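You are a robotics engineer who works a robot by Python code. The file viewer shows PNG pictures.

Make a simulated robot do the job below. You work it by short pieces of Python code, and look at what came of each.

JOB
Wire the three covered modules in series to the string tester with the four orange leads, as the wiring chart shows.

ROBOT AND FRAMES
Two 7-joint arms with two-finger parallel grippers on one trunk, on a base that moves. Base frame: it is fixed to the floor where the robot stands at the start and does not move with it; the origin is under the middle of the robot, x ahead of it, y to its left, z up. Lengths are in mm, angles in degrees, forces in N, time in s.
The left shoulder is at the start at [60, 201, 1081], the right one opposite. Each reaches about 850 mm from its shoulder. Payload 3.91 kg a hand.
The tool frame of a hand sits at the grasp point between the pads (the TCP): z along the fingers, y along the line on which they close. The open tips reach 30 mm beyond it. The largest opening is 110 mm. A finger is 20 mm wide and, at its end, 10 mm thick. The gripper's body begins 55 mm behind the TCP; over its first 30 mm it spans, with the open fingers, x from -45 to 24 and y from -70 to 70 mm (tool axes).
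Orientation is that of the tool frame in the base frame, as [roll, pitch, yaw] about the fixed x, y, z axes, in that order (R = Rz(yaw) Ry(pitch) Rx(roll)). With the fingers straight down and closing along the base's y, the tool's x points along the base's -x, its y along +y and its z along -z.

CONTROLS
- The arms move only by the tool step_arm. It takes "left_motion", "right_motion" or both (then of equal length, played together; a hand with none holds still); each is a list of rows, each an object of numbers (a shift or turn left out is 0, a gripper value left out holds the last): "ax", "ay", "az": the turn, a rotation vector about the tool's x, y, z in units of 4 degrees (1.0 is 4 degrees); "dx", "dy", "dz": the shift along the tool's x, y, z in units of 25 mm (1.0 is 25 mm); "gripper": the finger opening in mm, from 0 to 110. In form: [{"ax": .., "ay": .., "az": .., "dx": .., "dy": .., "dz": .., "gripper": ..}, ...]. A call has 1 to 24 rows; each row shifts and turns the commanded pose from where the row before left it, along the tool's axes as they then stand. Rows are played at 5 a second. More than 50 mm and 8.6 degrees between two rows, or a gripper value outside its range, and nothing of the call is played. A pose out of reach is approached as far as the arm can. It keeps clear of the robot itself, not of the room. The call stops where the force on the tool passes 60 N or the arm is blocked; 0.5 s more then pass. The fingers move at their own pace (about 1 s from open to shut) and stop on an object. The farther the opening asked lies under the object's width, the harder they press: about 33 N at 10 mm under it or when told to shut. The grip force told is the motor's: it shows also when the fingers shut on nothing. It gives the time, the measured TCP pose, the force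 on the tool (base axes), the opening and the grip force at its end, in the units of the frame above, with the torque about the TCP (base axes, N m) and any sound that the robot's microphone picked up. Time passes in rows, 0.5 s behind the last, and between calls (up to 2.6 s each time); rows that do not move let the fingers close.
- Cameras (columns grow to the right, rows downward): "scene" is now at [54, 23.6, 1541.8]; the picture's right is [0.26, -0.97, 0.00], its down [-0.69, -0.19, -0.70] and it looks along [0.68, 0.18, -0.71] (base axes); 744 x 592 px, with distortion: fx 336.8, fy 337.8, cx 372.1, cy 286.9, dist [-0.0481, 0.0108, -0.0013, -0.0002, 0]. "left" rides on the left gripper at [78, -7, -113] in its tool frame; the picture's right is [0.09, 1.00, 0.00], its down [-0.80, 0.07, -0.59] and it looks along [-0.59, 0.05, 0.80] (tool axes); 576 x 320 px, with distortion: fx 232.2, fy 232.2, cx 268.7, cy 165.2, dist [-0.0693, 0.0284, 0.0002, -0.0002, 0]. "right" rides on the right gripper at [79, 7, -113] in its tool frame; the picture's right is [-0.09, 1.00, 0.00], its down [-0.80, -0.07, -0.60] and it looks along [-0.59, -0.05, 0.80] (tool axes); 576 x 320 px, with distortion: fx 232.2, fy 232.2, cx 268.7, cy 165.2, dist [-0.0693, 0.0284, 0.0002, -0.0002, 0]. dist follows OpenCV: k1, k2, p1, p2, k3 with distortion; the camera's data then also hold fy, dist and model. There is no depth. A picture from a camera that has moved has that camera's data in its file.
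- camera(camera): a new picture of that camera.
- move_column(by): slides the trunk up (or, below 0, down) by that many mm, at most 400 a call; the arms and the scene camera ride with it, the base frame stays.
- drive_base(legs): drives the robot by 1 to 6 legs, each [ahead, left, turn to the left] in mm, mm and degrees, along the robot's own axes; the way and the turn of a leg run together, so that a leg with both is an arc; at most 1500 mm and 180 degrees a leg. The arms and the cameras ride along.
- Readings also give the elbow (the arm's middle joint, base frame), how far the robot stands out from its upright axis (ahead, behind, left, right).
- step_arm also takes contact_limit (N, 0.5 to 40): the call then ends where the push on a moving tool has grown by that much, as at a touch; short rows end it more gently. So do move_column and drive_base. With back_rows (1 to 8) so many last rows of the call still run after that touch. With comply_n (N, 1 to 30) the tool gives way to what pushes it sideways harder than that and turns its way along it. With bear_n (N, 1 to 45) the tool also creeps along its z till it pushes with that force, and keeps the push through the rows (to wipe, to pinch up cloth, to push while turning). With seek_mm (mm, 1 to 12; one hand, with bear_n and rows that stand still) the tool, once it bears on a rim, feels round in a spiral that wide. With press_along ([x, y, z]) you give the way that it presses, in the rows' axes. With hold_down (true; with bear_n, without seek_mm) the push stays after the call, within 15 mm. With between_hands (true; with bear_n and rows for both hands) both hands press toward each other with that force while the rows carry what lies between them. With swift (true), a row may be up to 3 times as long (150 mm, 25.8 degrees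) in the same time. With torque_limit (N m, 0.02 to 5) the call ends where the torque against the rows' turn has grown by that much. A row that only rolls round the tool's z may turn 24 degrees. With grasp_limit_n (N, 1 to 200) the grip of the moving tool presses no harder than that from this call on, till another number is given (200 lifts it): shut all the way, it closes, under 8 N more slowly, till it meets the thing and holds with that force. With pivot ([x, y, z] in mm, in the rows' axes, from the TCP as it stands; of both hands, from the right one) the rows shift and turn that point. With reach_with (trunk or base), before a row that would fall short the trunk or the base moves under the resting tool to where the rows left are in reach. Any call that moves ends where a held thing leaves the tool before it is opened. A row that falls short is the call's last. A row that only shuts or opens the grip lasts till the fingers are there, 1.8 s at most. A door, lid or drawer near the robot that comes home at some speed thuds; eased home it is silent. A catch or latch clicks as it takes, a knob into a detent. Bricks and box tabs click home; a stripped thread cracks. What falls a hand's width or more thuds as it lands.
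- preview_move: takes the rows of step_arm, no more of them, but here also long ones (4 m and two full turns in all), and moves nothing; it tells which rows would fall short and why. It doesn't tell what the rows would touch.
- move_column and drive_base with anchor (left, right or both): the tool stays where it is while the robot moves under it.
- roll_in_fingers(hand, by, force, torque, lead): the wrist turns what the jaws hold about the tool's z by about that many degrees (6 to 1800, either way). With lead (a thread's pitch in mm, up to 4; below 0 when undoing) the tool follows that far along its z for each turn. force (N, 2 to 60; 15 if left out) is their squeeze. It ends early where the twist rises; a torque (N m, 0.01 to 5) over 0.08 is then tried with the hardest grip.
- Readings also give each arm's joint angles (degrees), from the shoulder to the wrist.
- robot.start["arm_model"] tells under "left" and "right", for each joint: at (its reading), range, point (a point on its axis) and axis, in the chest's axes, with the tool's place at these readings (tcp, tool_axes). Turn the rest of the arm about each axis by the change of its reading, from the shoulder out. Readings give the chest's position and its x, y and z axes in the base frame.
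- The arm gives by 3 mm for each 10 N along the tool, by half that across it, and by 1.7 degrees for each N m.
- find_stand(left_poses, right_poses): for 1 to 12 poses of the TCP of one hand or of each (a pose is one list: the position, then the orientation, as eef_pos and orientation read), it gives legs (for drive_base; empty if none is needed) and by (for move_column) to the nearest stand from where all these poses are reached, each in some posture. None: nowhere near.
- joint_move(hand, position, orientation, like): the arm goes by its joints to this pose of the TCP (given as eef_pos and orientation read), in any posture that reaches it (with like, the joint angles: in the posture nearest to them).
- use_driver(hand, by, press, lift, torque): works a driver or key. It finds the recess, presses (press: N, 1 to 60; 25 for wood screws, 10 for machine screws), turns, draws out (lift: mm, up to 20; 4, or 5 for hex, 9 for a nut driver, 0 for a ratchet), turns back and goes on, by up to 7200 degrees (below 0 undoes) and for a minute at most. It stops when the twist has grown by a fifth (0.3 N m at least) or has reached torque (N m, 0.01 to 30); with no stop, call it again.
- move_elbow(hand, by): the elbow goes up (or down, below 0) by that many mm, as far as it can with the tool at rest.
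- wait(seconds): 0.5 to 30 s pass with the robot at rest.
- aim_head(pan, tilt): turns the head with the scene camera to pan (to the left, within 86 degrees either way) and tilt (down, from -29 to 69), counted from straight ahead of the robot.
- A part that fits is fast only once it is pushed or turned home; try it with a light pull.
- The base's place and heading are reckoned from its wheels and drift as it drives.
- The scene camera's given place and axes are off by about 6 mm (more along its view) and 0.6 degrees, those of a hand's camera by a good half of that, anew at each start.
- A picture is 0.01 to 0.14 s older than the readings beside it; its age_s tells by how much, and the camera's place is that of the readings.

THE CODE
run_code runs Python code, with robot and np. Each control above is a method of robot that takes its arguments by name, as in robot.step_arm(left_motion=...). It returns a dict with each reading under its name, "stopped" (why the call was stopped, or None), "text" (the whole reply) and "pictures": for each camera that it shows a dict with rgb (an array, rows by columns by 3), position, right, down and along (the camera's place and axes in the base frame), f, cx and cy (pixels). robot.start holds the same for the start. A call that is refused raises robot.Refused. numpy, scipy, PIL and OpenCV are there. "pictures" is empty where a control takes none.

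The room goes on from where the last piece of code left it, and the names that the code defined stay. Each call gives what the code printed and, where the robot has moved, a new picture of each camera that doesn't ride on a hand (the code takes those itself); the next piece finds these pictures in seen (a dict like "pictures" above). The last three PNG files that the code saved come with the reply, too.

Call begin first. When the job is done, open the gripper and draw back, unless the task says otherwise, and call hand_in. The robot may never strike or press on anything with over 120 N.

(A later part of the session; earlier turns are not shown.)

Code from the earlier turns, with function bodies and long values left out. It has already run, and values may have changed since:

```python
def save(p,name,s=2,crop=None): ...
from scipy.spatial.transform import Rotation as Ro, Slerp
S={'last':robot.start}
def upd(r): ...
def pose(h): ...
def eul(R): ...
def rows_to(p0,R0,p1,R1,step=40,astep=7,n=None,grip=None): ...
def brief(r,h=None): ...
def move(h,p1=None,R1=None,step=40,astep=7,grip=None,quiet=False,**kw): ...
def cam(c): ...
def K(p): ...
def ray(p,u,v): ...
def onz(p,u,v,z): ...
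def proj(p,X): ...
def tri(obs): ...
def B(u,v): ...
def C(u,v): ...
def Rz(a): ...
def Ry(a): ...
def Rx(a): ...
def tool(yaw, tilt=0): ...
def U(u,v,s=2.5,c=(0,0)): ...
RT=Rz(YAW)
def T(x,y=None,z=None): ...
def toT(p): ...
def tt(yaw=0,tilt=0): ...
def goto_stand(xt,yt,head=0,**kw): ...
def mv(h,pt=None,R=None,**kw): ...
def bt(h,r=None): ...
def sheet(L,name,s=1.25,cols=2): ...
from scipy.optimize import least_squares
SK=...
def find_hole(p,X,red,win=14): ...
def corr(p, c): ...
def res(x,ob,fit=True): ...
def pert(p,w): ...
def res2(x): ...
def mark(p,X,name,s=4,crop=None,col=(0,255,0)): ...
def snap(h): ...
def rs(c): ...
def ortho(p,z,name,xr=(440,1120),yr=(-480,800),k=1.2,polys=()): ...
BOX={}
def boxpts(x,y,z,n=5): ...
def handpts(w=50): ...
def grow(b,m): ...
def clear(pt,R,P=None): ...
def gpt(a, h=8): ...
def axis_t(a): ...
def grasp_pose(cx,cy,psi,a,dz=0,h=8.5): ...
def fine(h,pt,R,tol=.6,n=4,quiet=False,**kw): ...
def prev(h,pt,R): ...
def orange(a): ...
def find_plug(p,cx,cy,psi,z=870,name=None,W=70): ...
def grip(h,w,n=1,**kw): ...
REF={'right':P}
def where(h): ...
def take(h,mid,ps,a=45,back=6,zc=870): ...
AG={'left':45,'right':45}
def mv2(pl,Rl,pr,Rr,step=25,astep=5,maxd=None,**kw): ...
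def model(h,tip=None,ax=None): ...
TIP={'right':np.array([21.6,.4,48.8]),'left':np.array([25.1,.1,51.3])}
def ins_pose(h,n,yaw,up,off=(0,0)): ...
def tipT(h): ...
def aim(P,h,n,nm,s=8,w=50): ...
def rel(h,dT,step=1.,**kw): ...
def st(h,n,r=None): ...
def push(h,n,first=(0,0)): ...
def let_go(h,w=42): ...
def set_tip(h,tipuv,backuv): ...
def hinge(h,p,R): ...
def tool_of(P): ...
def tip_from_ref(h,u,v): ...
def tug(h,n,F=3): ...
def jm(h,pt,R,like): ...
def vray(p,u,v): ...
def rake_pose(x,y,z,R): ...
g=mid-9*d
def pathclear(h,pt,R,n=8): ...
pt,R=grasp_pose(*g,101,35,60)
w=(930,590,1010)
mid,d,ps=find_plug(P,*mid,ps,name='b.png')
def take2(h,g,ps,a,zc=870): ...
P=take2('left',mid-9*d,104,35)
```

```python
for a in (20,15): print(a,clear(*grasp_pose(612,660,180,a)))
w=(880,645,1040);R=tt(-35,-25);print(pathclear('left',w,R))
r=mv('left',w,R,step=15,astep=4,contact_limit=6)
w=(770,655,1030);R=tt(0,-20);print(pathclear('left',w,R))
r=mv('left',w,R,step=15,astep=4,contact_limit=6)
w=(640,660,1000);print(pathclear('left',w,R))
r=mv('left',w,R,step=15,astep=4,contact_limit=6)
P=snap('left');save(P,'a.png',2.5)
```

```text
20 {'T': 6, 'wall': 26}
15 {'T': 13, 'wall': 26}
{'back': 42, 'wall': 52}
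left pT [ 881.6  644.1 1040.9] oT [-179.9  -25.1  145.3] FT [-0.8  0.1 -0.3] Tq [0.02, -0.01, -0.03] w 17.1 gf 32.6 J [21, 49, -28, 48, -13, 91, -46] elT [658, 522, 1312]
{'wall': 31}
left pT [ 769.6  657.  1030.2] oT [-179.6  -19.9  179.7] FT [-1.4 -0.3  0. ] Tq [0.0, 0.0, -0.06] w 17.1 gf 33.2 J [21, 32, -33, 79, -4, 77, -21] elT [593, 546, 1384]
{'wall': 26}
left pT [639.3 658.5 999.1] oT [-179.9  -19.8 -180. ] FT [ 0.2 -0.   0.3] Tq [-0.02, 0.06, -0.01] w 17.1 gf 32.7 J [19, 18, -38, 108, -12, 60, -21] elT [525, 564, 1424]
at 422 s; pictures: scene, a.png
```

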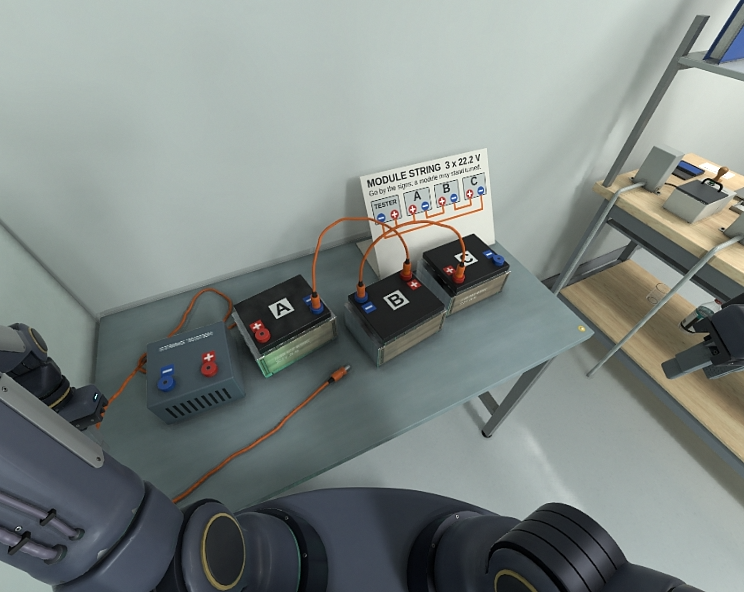

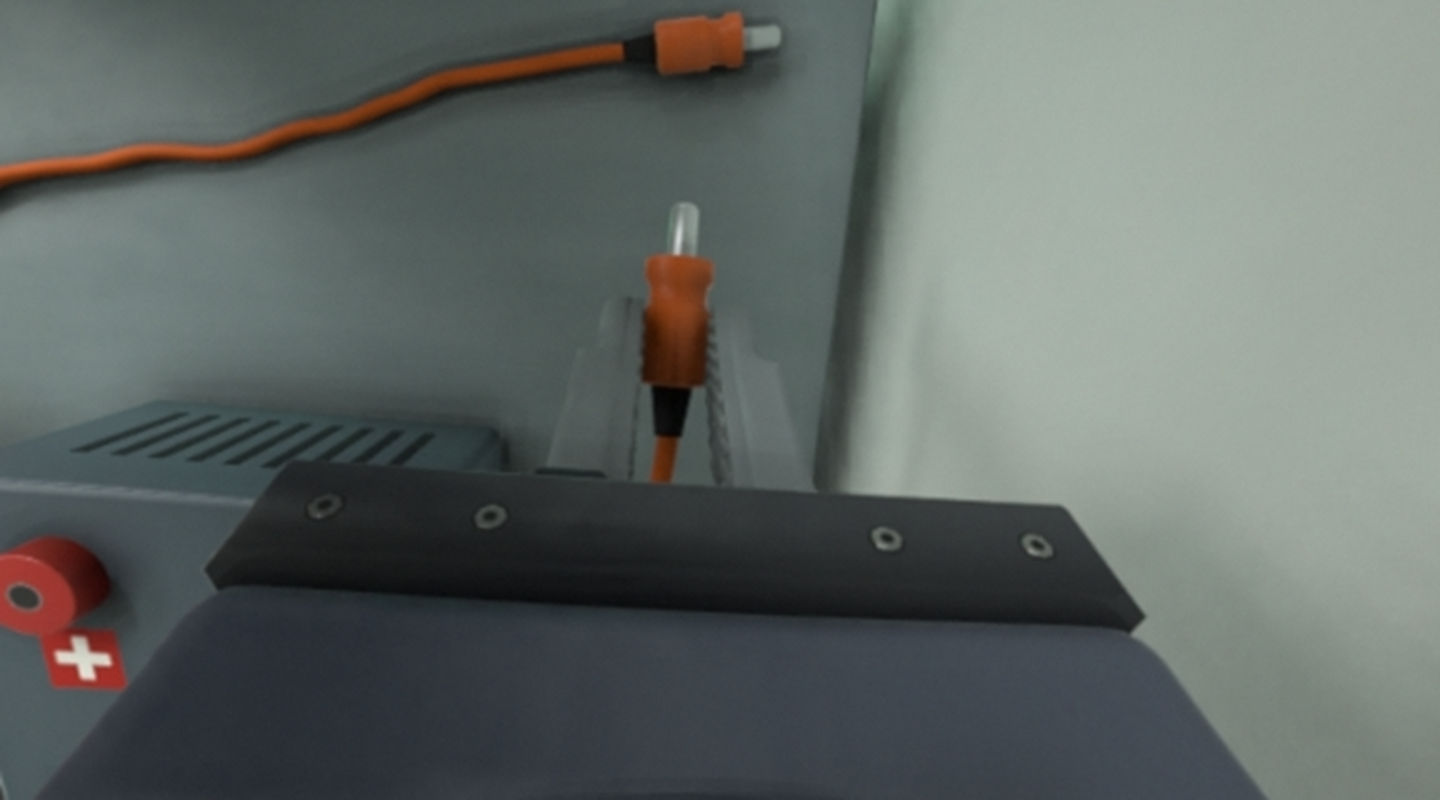

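```python
R=tt(0,-18);tip_t=np.array([566,667,866.]);pt=tip_t-RT.T@R@TIP['left'];print(pt,pathclear('left',pt,R))
r=mv('left',pt+[0,0,20],R,step=12,contact_limit=5)
r=rel('left',(0,0,-26),step=1.5,contact_limit=2.5);bt('left');print(tipT('left'))
grip('left',36);r=upd(robot.wait(seconds=1))
P=snap('left');save(P,'a.png',2.5)
r=rel('left',(-10,-5,110),step=15,contact_limit=6);bt('left')
r=mv('left',(640,560,1180),tt(0,10),step=25)
P=snap('left');ortho(P,866,'b.png',xr=(480,1120),yr=(300,780),k=1.6);
```

```text
[610.7 666.  902.1] {'wall': 20, 'T': 16}
left pT [609.6 666.4 922.1] oT [ 179.8  -18.5 -179.9] FT [ 0.9 -0.3 -0.5] Tq [0.03, 0.0, -0.04] w 17.1 gf 33.1 J [28, 26, -36, 114, -8, 42, -26] elT [568, 574, 1397]
left pT [611.1 666.6 900.2] oT [ 179.8  -18.5 -179.9] FT [ 0.5 -0.1  1.6] Tq [-0.02, 0.05, 0.0] w 17.1 gf 33.0 J [29, 30, -36, 114, -5, 39, -28] elT [590, 574, 1377]
STOPPED stopped in row 16 (left hand): the force on the tool changed by as much as was asked; the commanded pose now lies on the row's line, as far along as the tool got
[566.1 667.7 864.5]
left pT [610.9 666.7 899.9] oT [ 179.6  -18.2 -179.8] FT [-0.5 -0.  -0.8] Tq [0.02, -0.01, -0.01] w 36.0 gf 0.1 J [29, 30, -36, 114, -5, 38, -28] elT [591, 573, 1381]
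left pT [ 600.9  662.5 1010.1] oT [ 179.7  -18.1 -179.8] FT [-0.1 -0.6  0.7] Tq [0.0, 0.02, -0.02] w 36.0 gf 0.1 J [16, 10, -41, 116, -17, 57, -20] elT [479, 569, 1440]
left pT [ 638.8  560.9 1180.7] oT [-179.9    9.9 -179.7] FT [-0.7  0.   0.1] Tq [-0.0, 0.05, -0.01] w 36.0 gf 0.1 J [3, -23, -14, 116, -27, 72, 12] elT [301, 624, 1430]
at 438 s; pictures: scene, a.png, b.png
```

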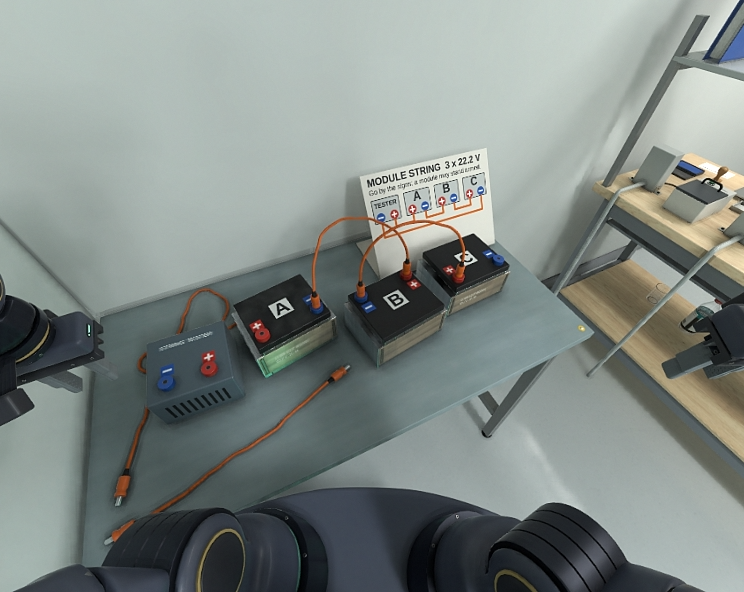

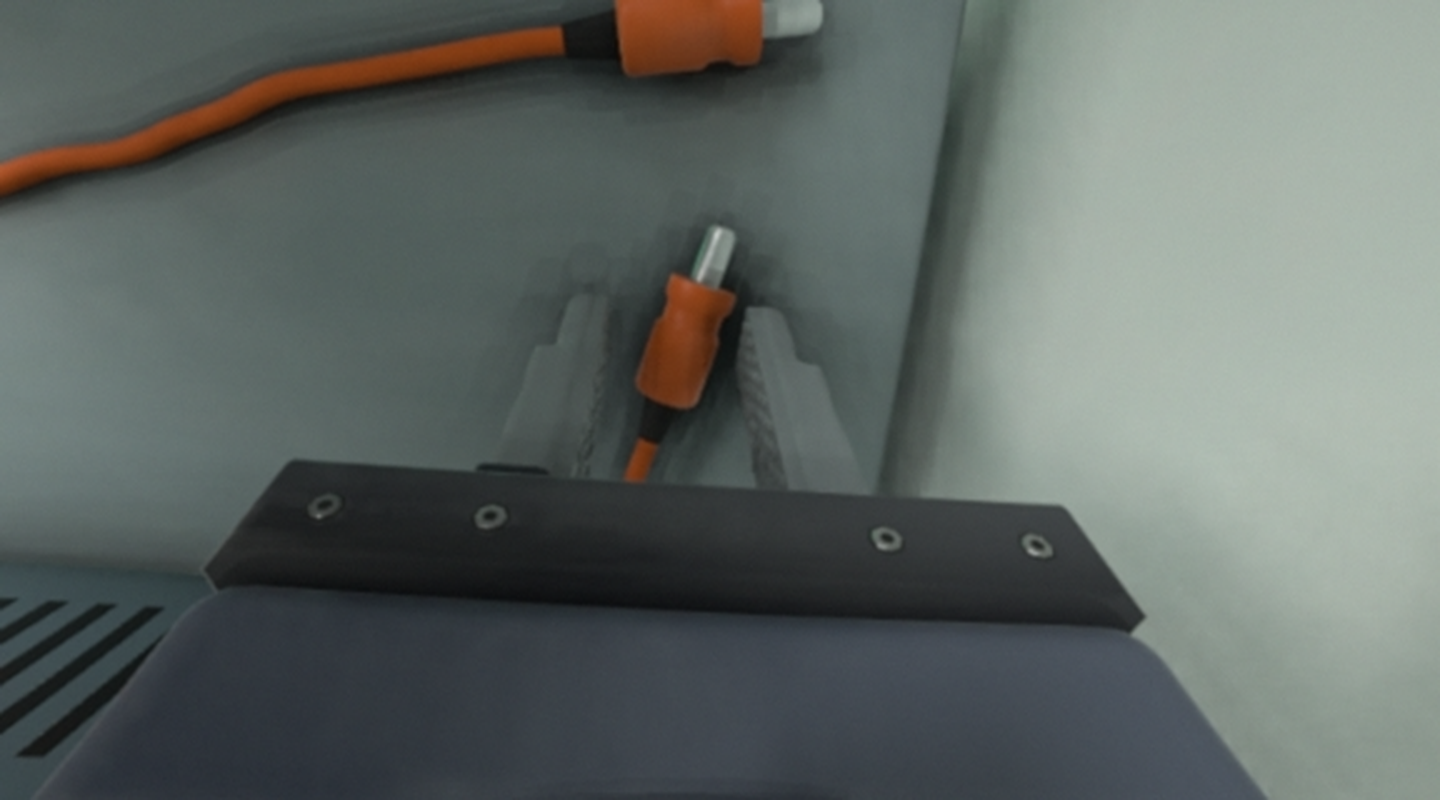

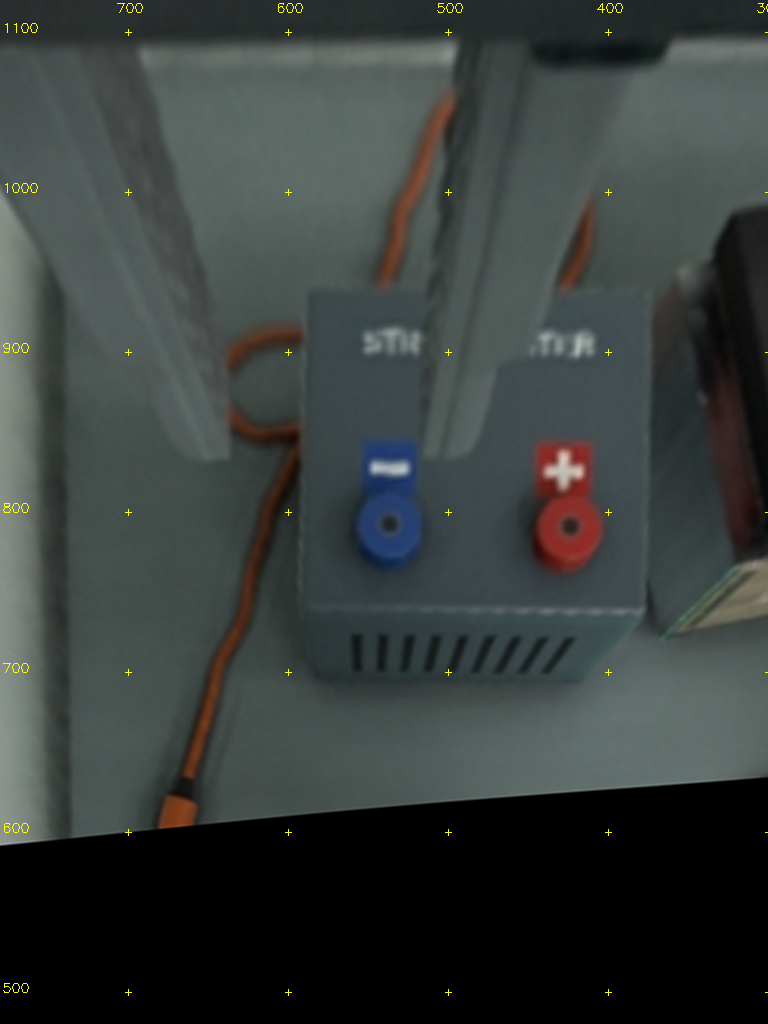

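```python
r=mv('left',(930,500,1120),tt(0,-5),step=30,grip=110)
P=snap('left');save(P,'a.png',2.5);ortho(P,864,'b.png',xr=(800,1120),yr=(150,780),k=2.3);
```

```text
left pT [ 931.4  498.1 1118.5] oT [179.9  -4.8 179.7] FT [-0.7  0.1  0. ] Tq [0.01, -0.03, 0.0] w 109.9 gf 0.0 J [13, 43, -17, 44, -7, 90, 0] elT [637, 503, 1348]
at 441 s; pictures: scene, a.png, b.png
```

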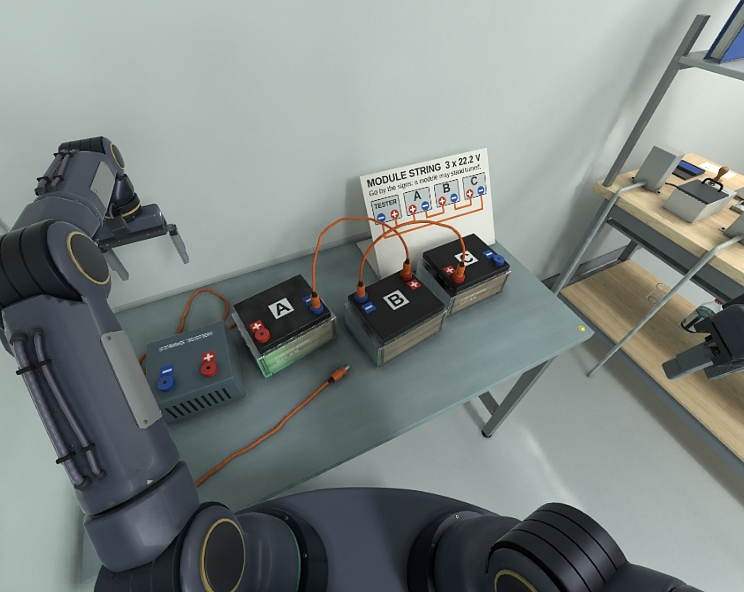

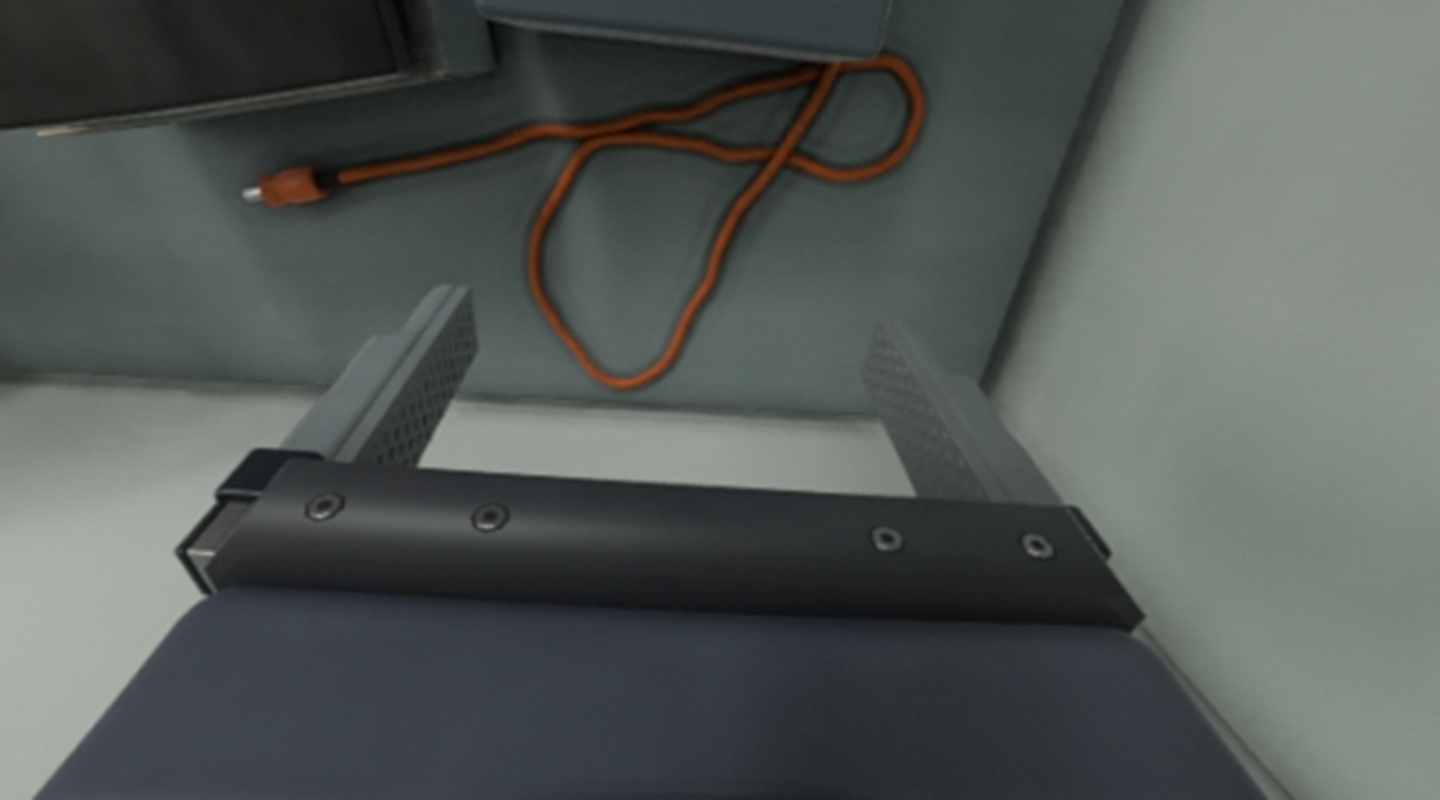

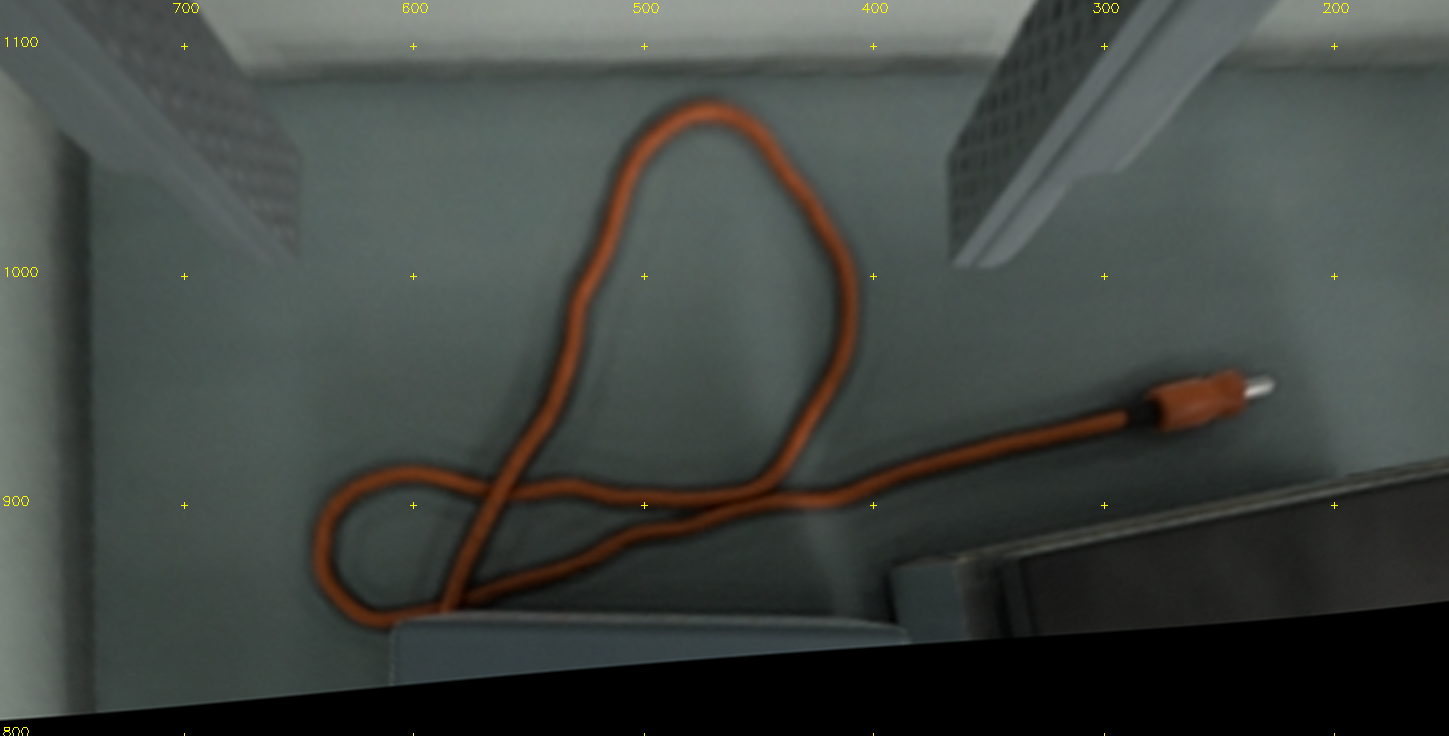

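```python
r=mv('left',(720,470,1260),tt(-10,10),step=30)
x,y,hd=S['last']['robot x, y, heading']
# back off first, then turn
g_=T(130,250,0);dv=Rz(hd).T@(g_-np.array([x,y,0]))
r=upd(robot.drive_base(legs=[[float(dv[0]),float(dv[1]),0]]));print(r['stopped']);bt('left');bt('right')
r=mv('left',(600,300,1260),tt(-20,10),step=30)
r=goto_stand(130,250,0);bt('left');bt('right')
def reloc(L,ns,apply=True,win=16):
    ob=[]
    for p in L:
        for n in ns:
            if np.linalg.norm(SK[n]-p['position'])>400: continue
            f=find_hole(p,SK[n],n[1]=='+',win=win)
            if f: ob.append((p,n,f[0],f[1]))
    c=np.mean([SK[n] for n in ns],0)
    def tf(x,X): return c+Rz(x[2])@(X-c)+[x[0],x[1],x[3]]
    o=least_squares(lambda x:np.r_[np.concatenate([proj(p,tf(x,SK[n]))[0]-[u,v] for p,n,u,v in ob]),x[2]/.5*.6,x[3]/1*.6],np.zeros(4),loss='soft_l1')
    print('n',len(ob),'shift',toT([o.x[0],o.x[1],o.x[3]]),'rot %.2f'%o.x[2],'rms %.2f'%np.sqrt((o.fun**2).mean()),[q[1] for q in ob])
    if apply:
        for n in SK: SK[n]=tf(o.x,SK[n])
L=[]
for pt,yaw,tilt in [((680,480,1090),0,0),((660,460,1070),0,30),((670,400,1080),-25,10),((660,420,1080),25,10)]:
    r=mv('left',pt,tt(yaw,tilt));upd(robot.wait(seconds=.5));L.append(snap('left'))
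reloc(L,['T+','T-','A+'])
r=mv('left',(500,560,1200),tt(-20,0),grip=44)
s=snap('scene');ortho(s,868,'b.png',polys=BOX.values());
```

```text
left pT [ 719.2  468.9 1260.9] oT [179.9   9.9 170.1] FT [ 0.   0.1 -0.3] Tq [0.01, -0.02, 0.0] w 109.9 gf 0.1 J [-10, -6, -10, 92, -24, 83, 14] elT [399, 601, 1448]
None
left pT [ 611.5  397.8 1261.3] oT [179.9   9.9 170.1] FT [ 0.1  0.4 -0.6] Tq [-0.03, -0.0, 0.0] w 109.9 gf 0.0 J [-10, -6, -10, 92, -24, 83, 14] elT [293, 533, 1448]
right pT [ 184.6 -217.9 1250.7] oT [179.7   9.7 155.1] FT [-0.6  0.2  0.2] Tq [-0.01, -0.01, 0.02] w 42.4 gf 0.1 J [-26, -29, -27, 103, -33, 93, -6] elT [-112, -46, 1388]
left pT [ 601.2  299.9 1259.9] oT [180.    9.9 159.8] FT [0.  0.3 0.1] Tq [0.0, -0.06, -0.01] w 109.9 gf 0.0 J [-16, 1, -3, 92, -23, 82, 19] elT [324, 509, 1455]
stand [132.1 252.1   0. ] 10.3 None
left pT [ 532.8  504.2 1258. ] oT [ 179.8   10.  -174.1] FT [-0.2 -0.2  0.6] Tq [0.02, 0.01, -0.01] w 109.9 gf 0.0 J [-16, 1, -3, 92, -23, 82, 19] elT [192, 569, 1452]
right pT [ 384.4 -143.5 1250.4] oT [ 179.8    9.9 -178.9] FT [ 0.2  0.9 -0.3] Tq [-0.0, -0.01, -0.03] w 42.4 gf 0.2 J [-26, -29, -27, 103, -33, 93, -6] elT [44, -119, 1388]
left pT [ 679.1  478.4 1091. ] oT [-179.9    0.  -180. ] FT [0.5 0.3 0.3] Tq [0.0, -0.03, 0.02] w 109.9 gf 0.0 J [-7, 37, -5, 74, -18, 71, 9] elT [383, 527, 1399]
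left pT [ 659.8  461.4 1069.4] oT [-180.    30.  -179.9] FT [0.1 0.7 0.3] Tq [0.0, 0.0, 0.01] w 109.9 gf 0.2 J [-17, 24, -14, 107, -36, 24, 29] elT [313, 525, 1437]
left pT [ 669.9  398.4 1080.6] oT [179.9   9.7 154.8] FT [-0.6 -0.1 -0.7] Tq [0.03, 0.0, 0.02] w 109.9 gf 0.1 J [-10, 34, 3, 86, -23, 57, -3] elT [372, 523, 1408]
left pT [ 660.1  422.2 1079.7] oT [-179.9   10.  -154.6] FT [-1.1  0.7 -0.9] Tq [0.01, 0.03, -0.01] w 109.9 gf 0.0 J [-21, 33, -12, 88, -23, 56, 47] elT [360, 490, 1422]
n 10 shift [-0.4  4.   0.3] rot 0.19 rms 0.52 ['T+', 'T-', 'T+', 'T-', 'A+', 'T+', 'T-', 'A+', 'T+', 'T-']
left pT [ 495.8  559.4 1199.8] oT [-180.     0.4  159.9] FT [-0.1  0.1 -0.2] Tq [0.03, 0.0, -0.02] w 43.4 gf 0.0 J [-8, 0, -9, 99, -20, 81, -18] elT [185, 568, 1451]
at 460 s; pictures: scene, b.png
```

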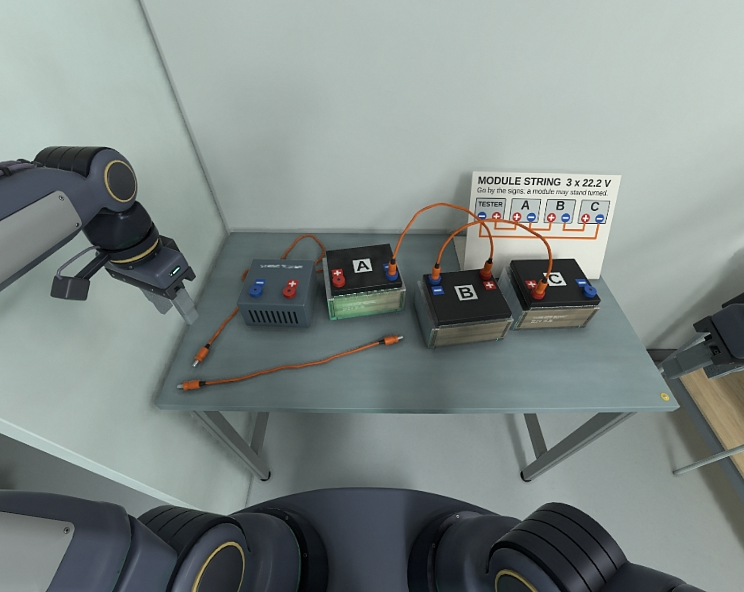

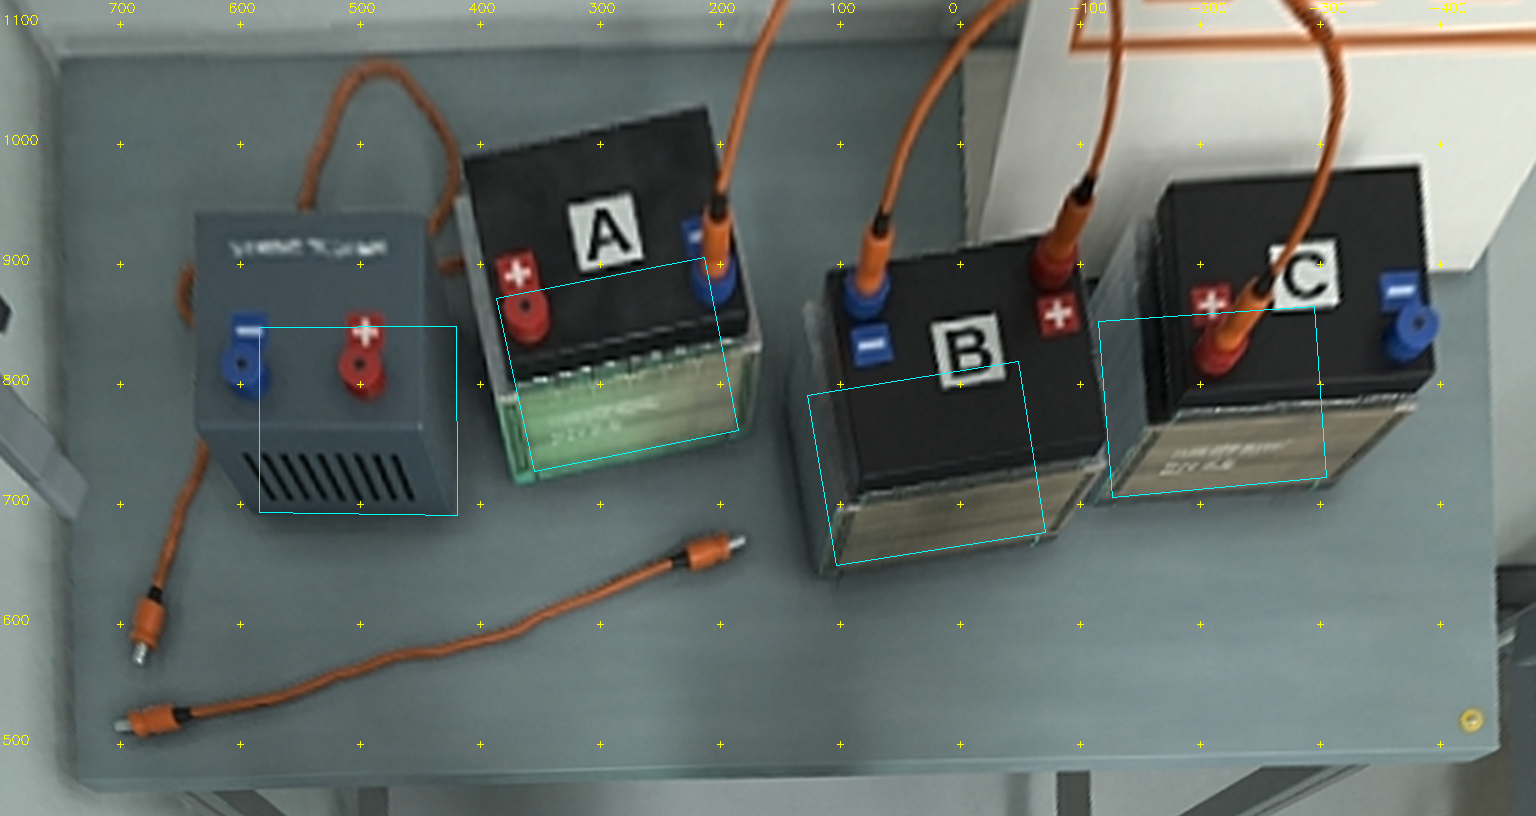

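```python
mid,d,ps=find_plug(s,662,212,-72)
AG['right']=40
g=mid-7*d;pt,R=grasp_pose(*g,ps,40,70);print(clear(pt,R),clear(*grasp_pose(*g,ps,40)))
r=mv('right',(560,130,1130),tt(55,-10),grip=44)
print(pathclear('right',pt,R));prev('right',pt,R)
w=pt+[-30,0,70];r=mv('right',w,R,step=30,astep=6)
r=mv('right',pt,R,step=20,contact_limit=6);fine('right',pt,R,tol=1,n=2)
P=snap('right');mid,d,ps=find_plug(P,*mid,ps,name='b.png');mark(P,[T(*g,870)],'c.png',2.5);
```

```text
plug mid [659.1 210.1] psi -68.9 len 35.5 wid 22.2
{'A': 34} {'T': 53, 'A': 26, 'tab': 44}
right pT [ 558.9  130.2 1131.2] oT [ 179.9   -9.9 -124.9] FT [ 0.5 -0.9  0.6] Tq [-0.02, -0.02, 0.0] w 44.4 gf 0.1 J [-38, 27, -20, 93, -16, 77, -29] elT [312, 40, 1450]
{'A': 34}
every row is in reach
right pT [ 621.9  227.4 1030.4] oT [-179.8  -40.5  -68.8] FT [ 0.6 -0.2  0.6] Tq [0.0, 0.0, -0.01] w 44.4 gf 0.0 J [-47, 57, -14, 83, -44, 74, -51] elT [385, 184, 1377]
right pT [653.4 228.3 961. ] oT [179.7 -39.9 -68.9] FT [0.3 0.4 0. ] Tq [-0.01, 0.0, 0.03] w 44.4 gf 0.1 J [-42, 67, -15, 77, -45, 68, -50] elT [423, 206, 1326]
right pT [652.  227.3 960. ] oT [179.8 -39.8 -68.8] FT [ 0.   0.  -0.3] Tq [0.01, 0.02, 0.0] w 44.4 gf 0.1 J [-42, 67, -15, 77, -45, 68, -50] elT [423, 206, 1326]
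plug mid [658.3 210.4] psi -72.4 len 34.0 wid 16.3
at 471 s; pictures: scene, b.png, c.png
```

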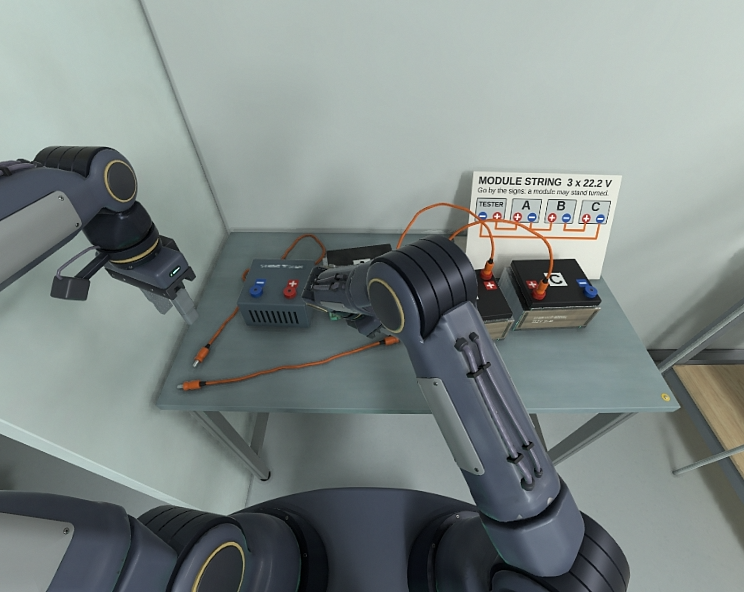

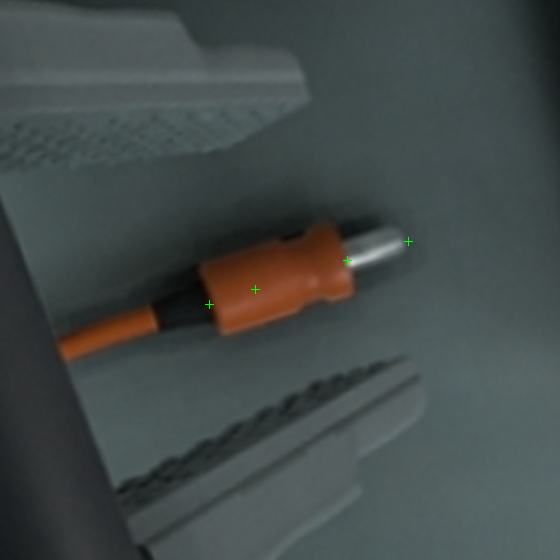

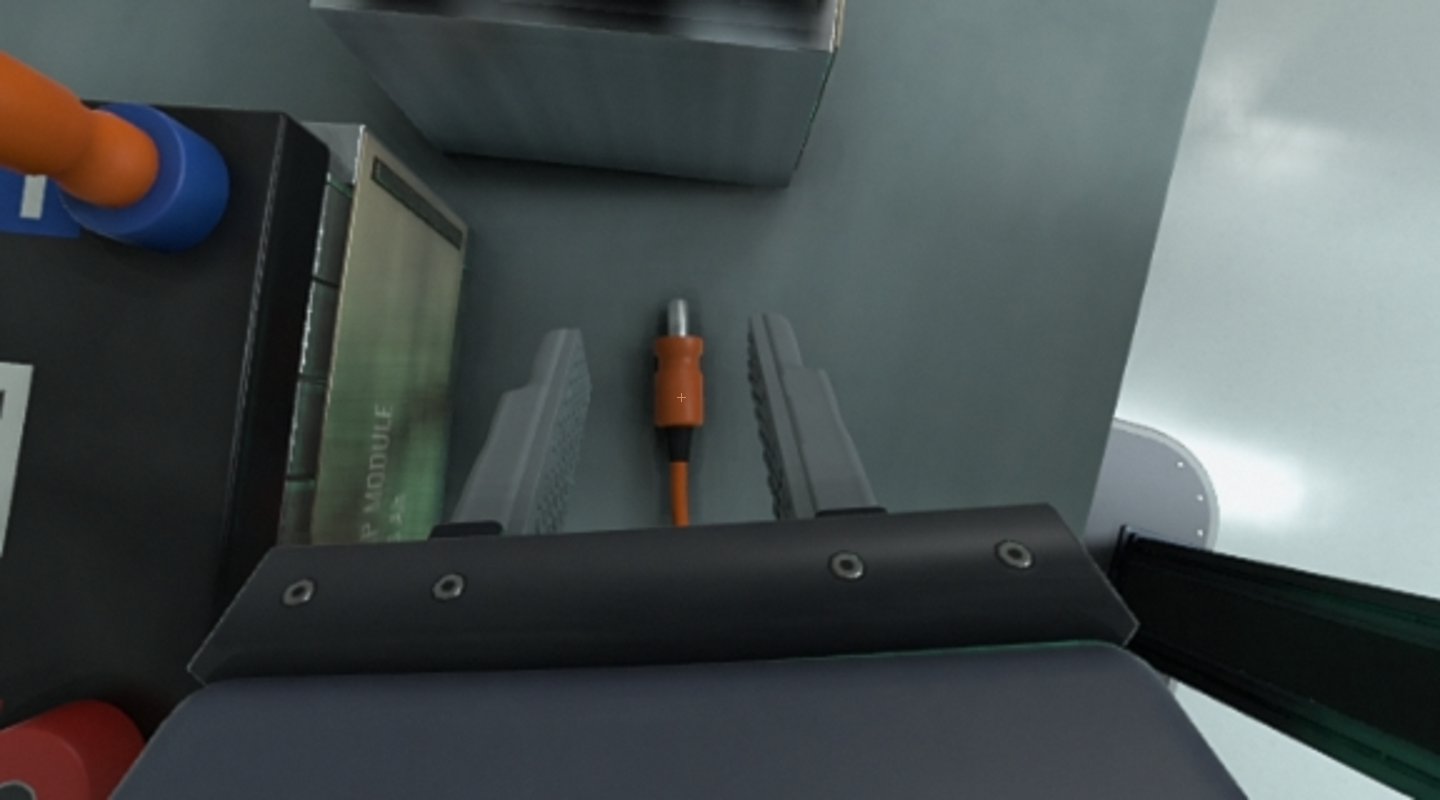

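```python
P=take('right',mid+np.array([.8,.3]),-71,a=40,back=7)
if P is not None:
    r=mv('right',(635,245,960),step=15,contact_limit=6)
    r=mv('right',(625,255,990),tt(75,0),step=20,astep=5)
    s=snap('scene');ortho(s,868,'c.png',polys=BOX.values());
```

```text
clear {'T': 51, 'A': 24, 'tab': 44}
right pT [652.3 228.1 904.6] oT [179.9 -40.3 -71. ] FT [ 0.1 -0.5 -0.3] Tq [0.02, 0.02, -0.02] w 44.4 gf 0.1 J [-40, 75, -15, 74, -45, 65, -46] elT [441, 221, 1290]
plug mid [656.8 210.1] psi -73.5 len 34.2 wid 16.5
right pT [651.  229.3 889.4] oT [179.9 -39.7 -72.7] FT [-0.3  0.4  0.8] Tq [0.0, 0.02, 0.0] w 44.4 gf 0.1 J [-40, 77, -15, 73, -44, 65, -44] elT [445, 223, 1281]
STOPPED stopped in row 8 (right hand): the force on the tool changed by as much as was asked; the commanded pose now lies on the row's line, as far along as the tool got
corner z 860.1
right pT [650.4 227.3 890.3] oT [-179.9  -40.   -72.9] FT [ 0.2 -0.3  3.1] Tq [-0.03, -0.05, 0.01] w 17.7 gf 33.2 J [-40, 77, -15, 73, -44, 65, -44] elT [444, 225, 1280]
right pT [650.3 227.3 890.3] oT [-179.9  -40.   -72.9] FT [0.7 0.2 1.7] Tq [-0.05, -0.05, -0.02] w 17.7 gf 33.2 J [-40, 77, -15, 73, -44, 65, -44] elT [444, 225, 1280]
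right pT [635.3 245.8 959.3] oT [180.  -39.7 -72.9] FT [-0.7 -0.1  0.1] Tq [-0.03, 0.02, -0.03] w 17.7 gf 33.1 J [-44, 69, -14, 76, -42, 72, -46] elT [421, 217, 1324]
right pT [624.5 253.6 991.1] oT [-180.    -0.1 -105. ] FT [-0.1 -0.5 -1.3] Tq [-0.01, -0.01, -0.01] w 17.7 gf 33.4 J [-28, 51, -4, 85, -19, 55, -37] elT [424, 96, 1378]
at 493 s; pictures: scene, b.png, a.png, c.png
```

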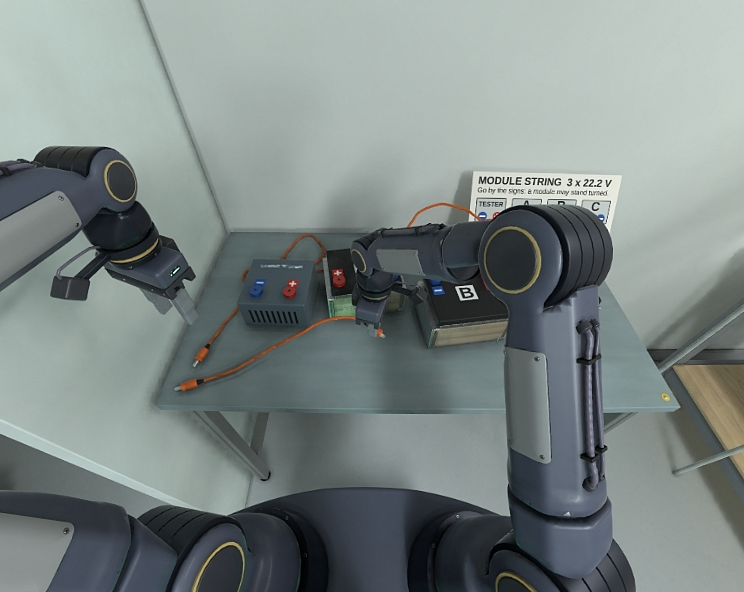

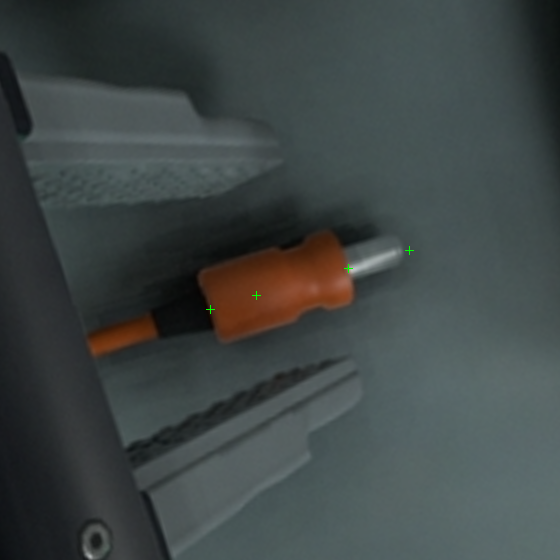

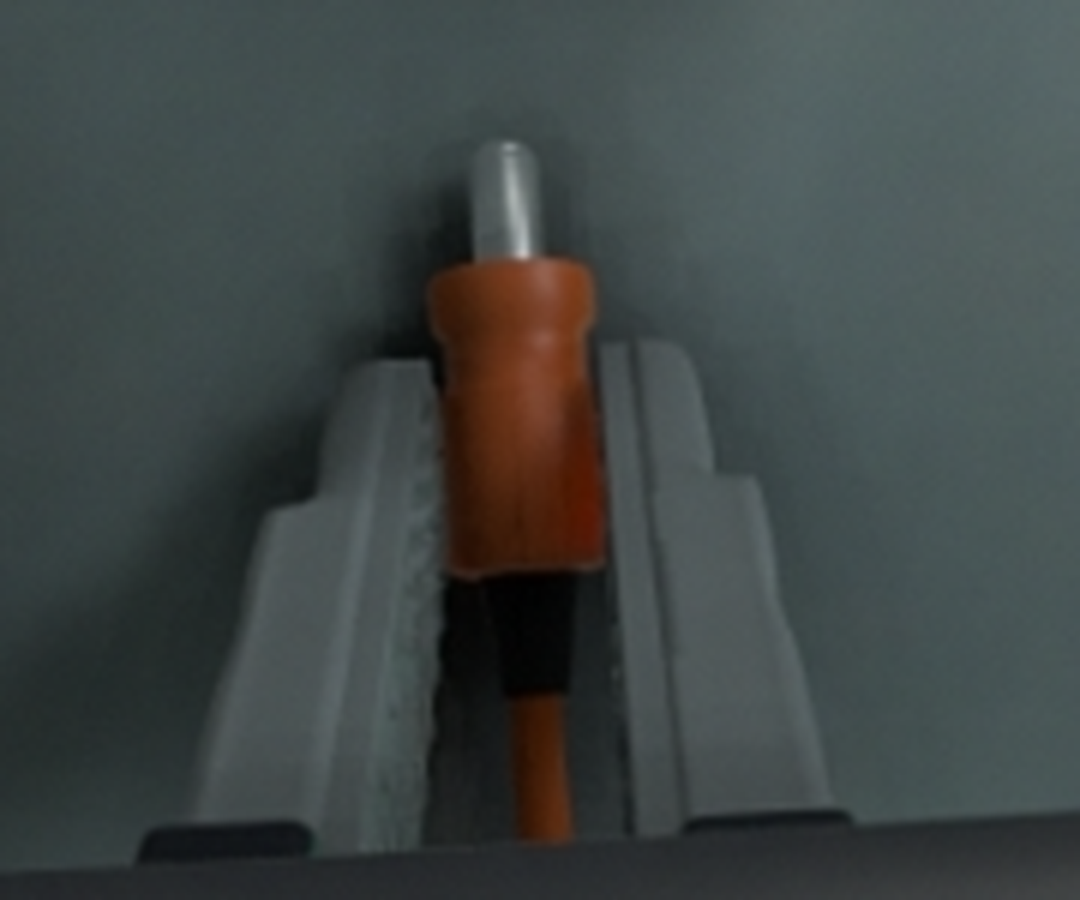

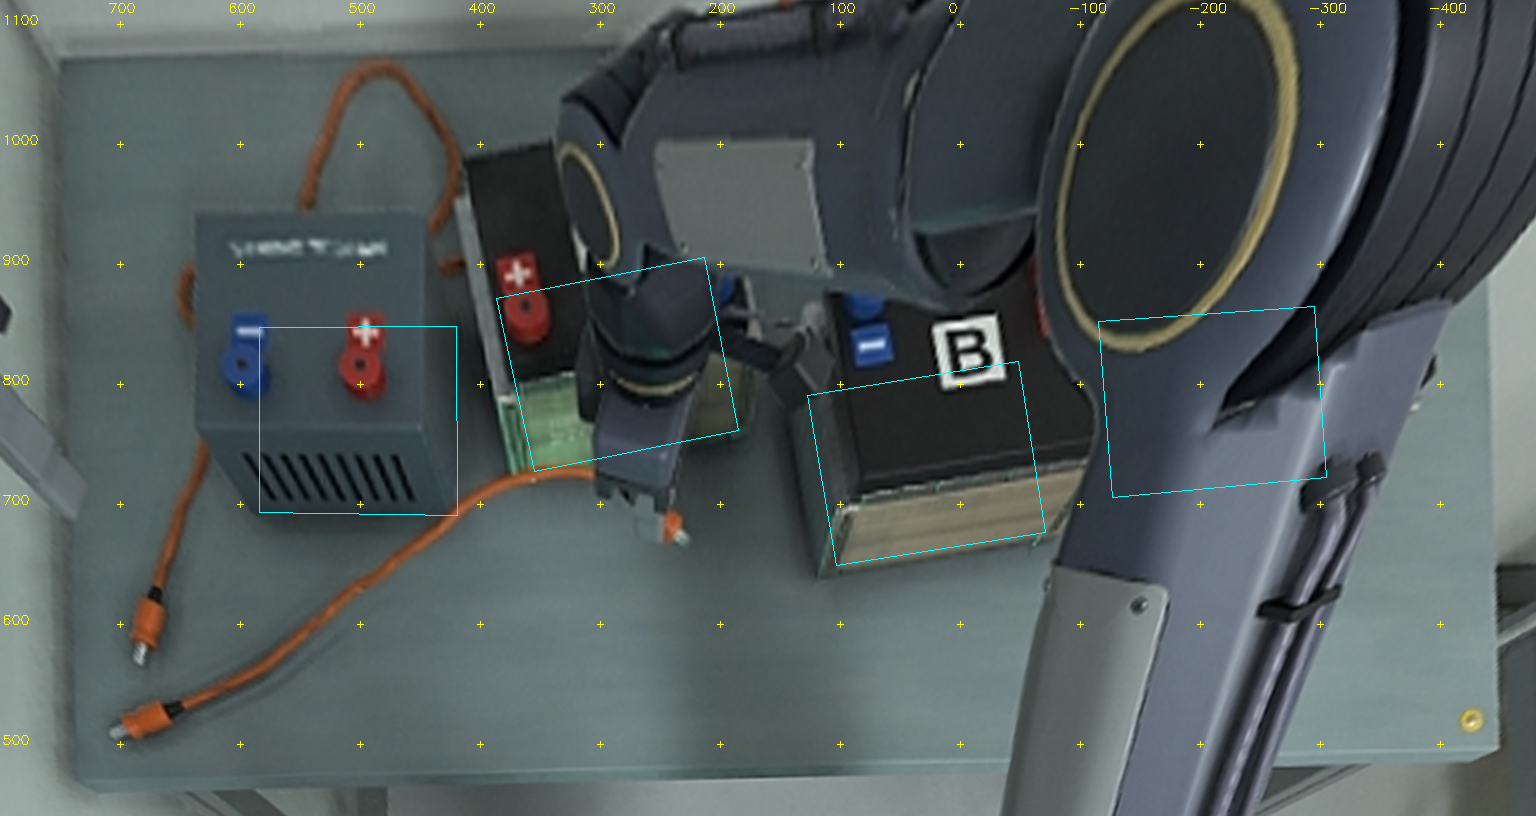

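```python
set_tip('right',(506,139),(527,574))
mid,d,ps=find_plug(s,519,678,108,W=45)
AG['left']=45
g=mid-6*d;pt,R=grasp_pose(*g,ps,45,70);print(clear(pt,R),clear(*grasp_pose(*g,ps,45)))
w=(500,600,1090);Rw=tt(-60,-30);print(pathclear('left',w,Rw))
r=mv('left',w,Rw,grip=42);print(pathclear('left',pt,R))
r=mv('left',pt,R,step=25,astep=5);fine('left',pt,R,tol=1,n=2)
P=snap('left');mid,d,ps=find_plug(P,*mid,ps,name='b.png',W=45);mark(P,[T(*g,870)],'c.png',2.5);
```

```text
right tip [25.7  1.  49.4] back [-13.7   0.3  16.5] len 51.3 ang 39.9
plug mid [519. 677.] psi 109.2 len 36.5 wid 22.4
{} {'T': 57, 'tab': 36}
{}
left pT [ 498.3  599.7 1089.9] oT [180.  -30.  120.3] FT [ 0.6 -0.4  0. ] Tq [-0.03, 0.01, 0.03] w 42.4 gf 0.1 J [-7, 18, -9, 106, -44, 78, -41] elT [290, 554, 1439]
{}
left pT [528.  655.9 961.6] oT [-180.   -44.8  108.9] FT [ 0.1 -0.2 -0.4] Tq [-0.03, -0.05, 0.03] w 42.4 gf 0.0 J [-3, 42, -16, 106, -64, 63, -32] elT [408, 536, 1372]
left pT [524.8 658.1 959.5] oT [-179.9  -45.2  109.5] FT [-0.6  0.3 -0.5] Tq [-0.0, -0.01, -0.01] w 42.4 gf 0.0 J [-3, 42, -16, 106, -64, 63, -31] elT [413, 535, 1377]
plug mid [520.4 674.6] psi 113.5 len 35.1 wid 18.1
at 499 s; pictures: scene, b.png, c.png
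```

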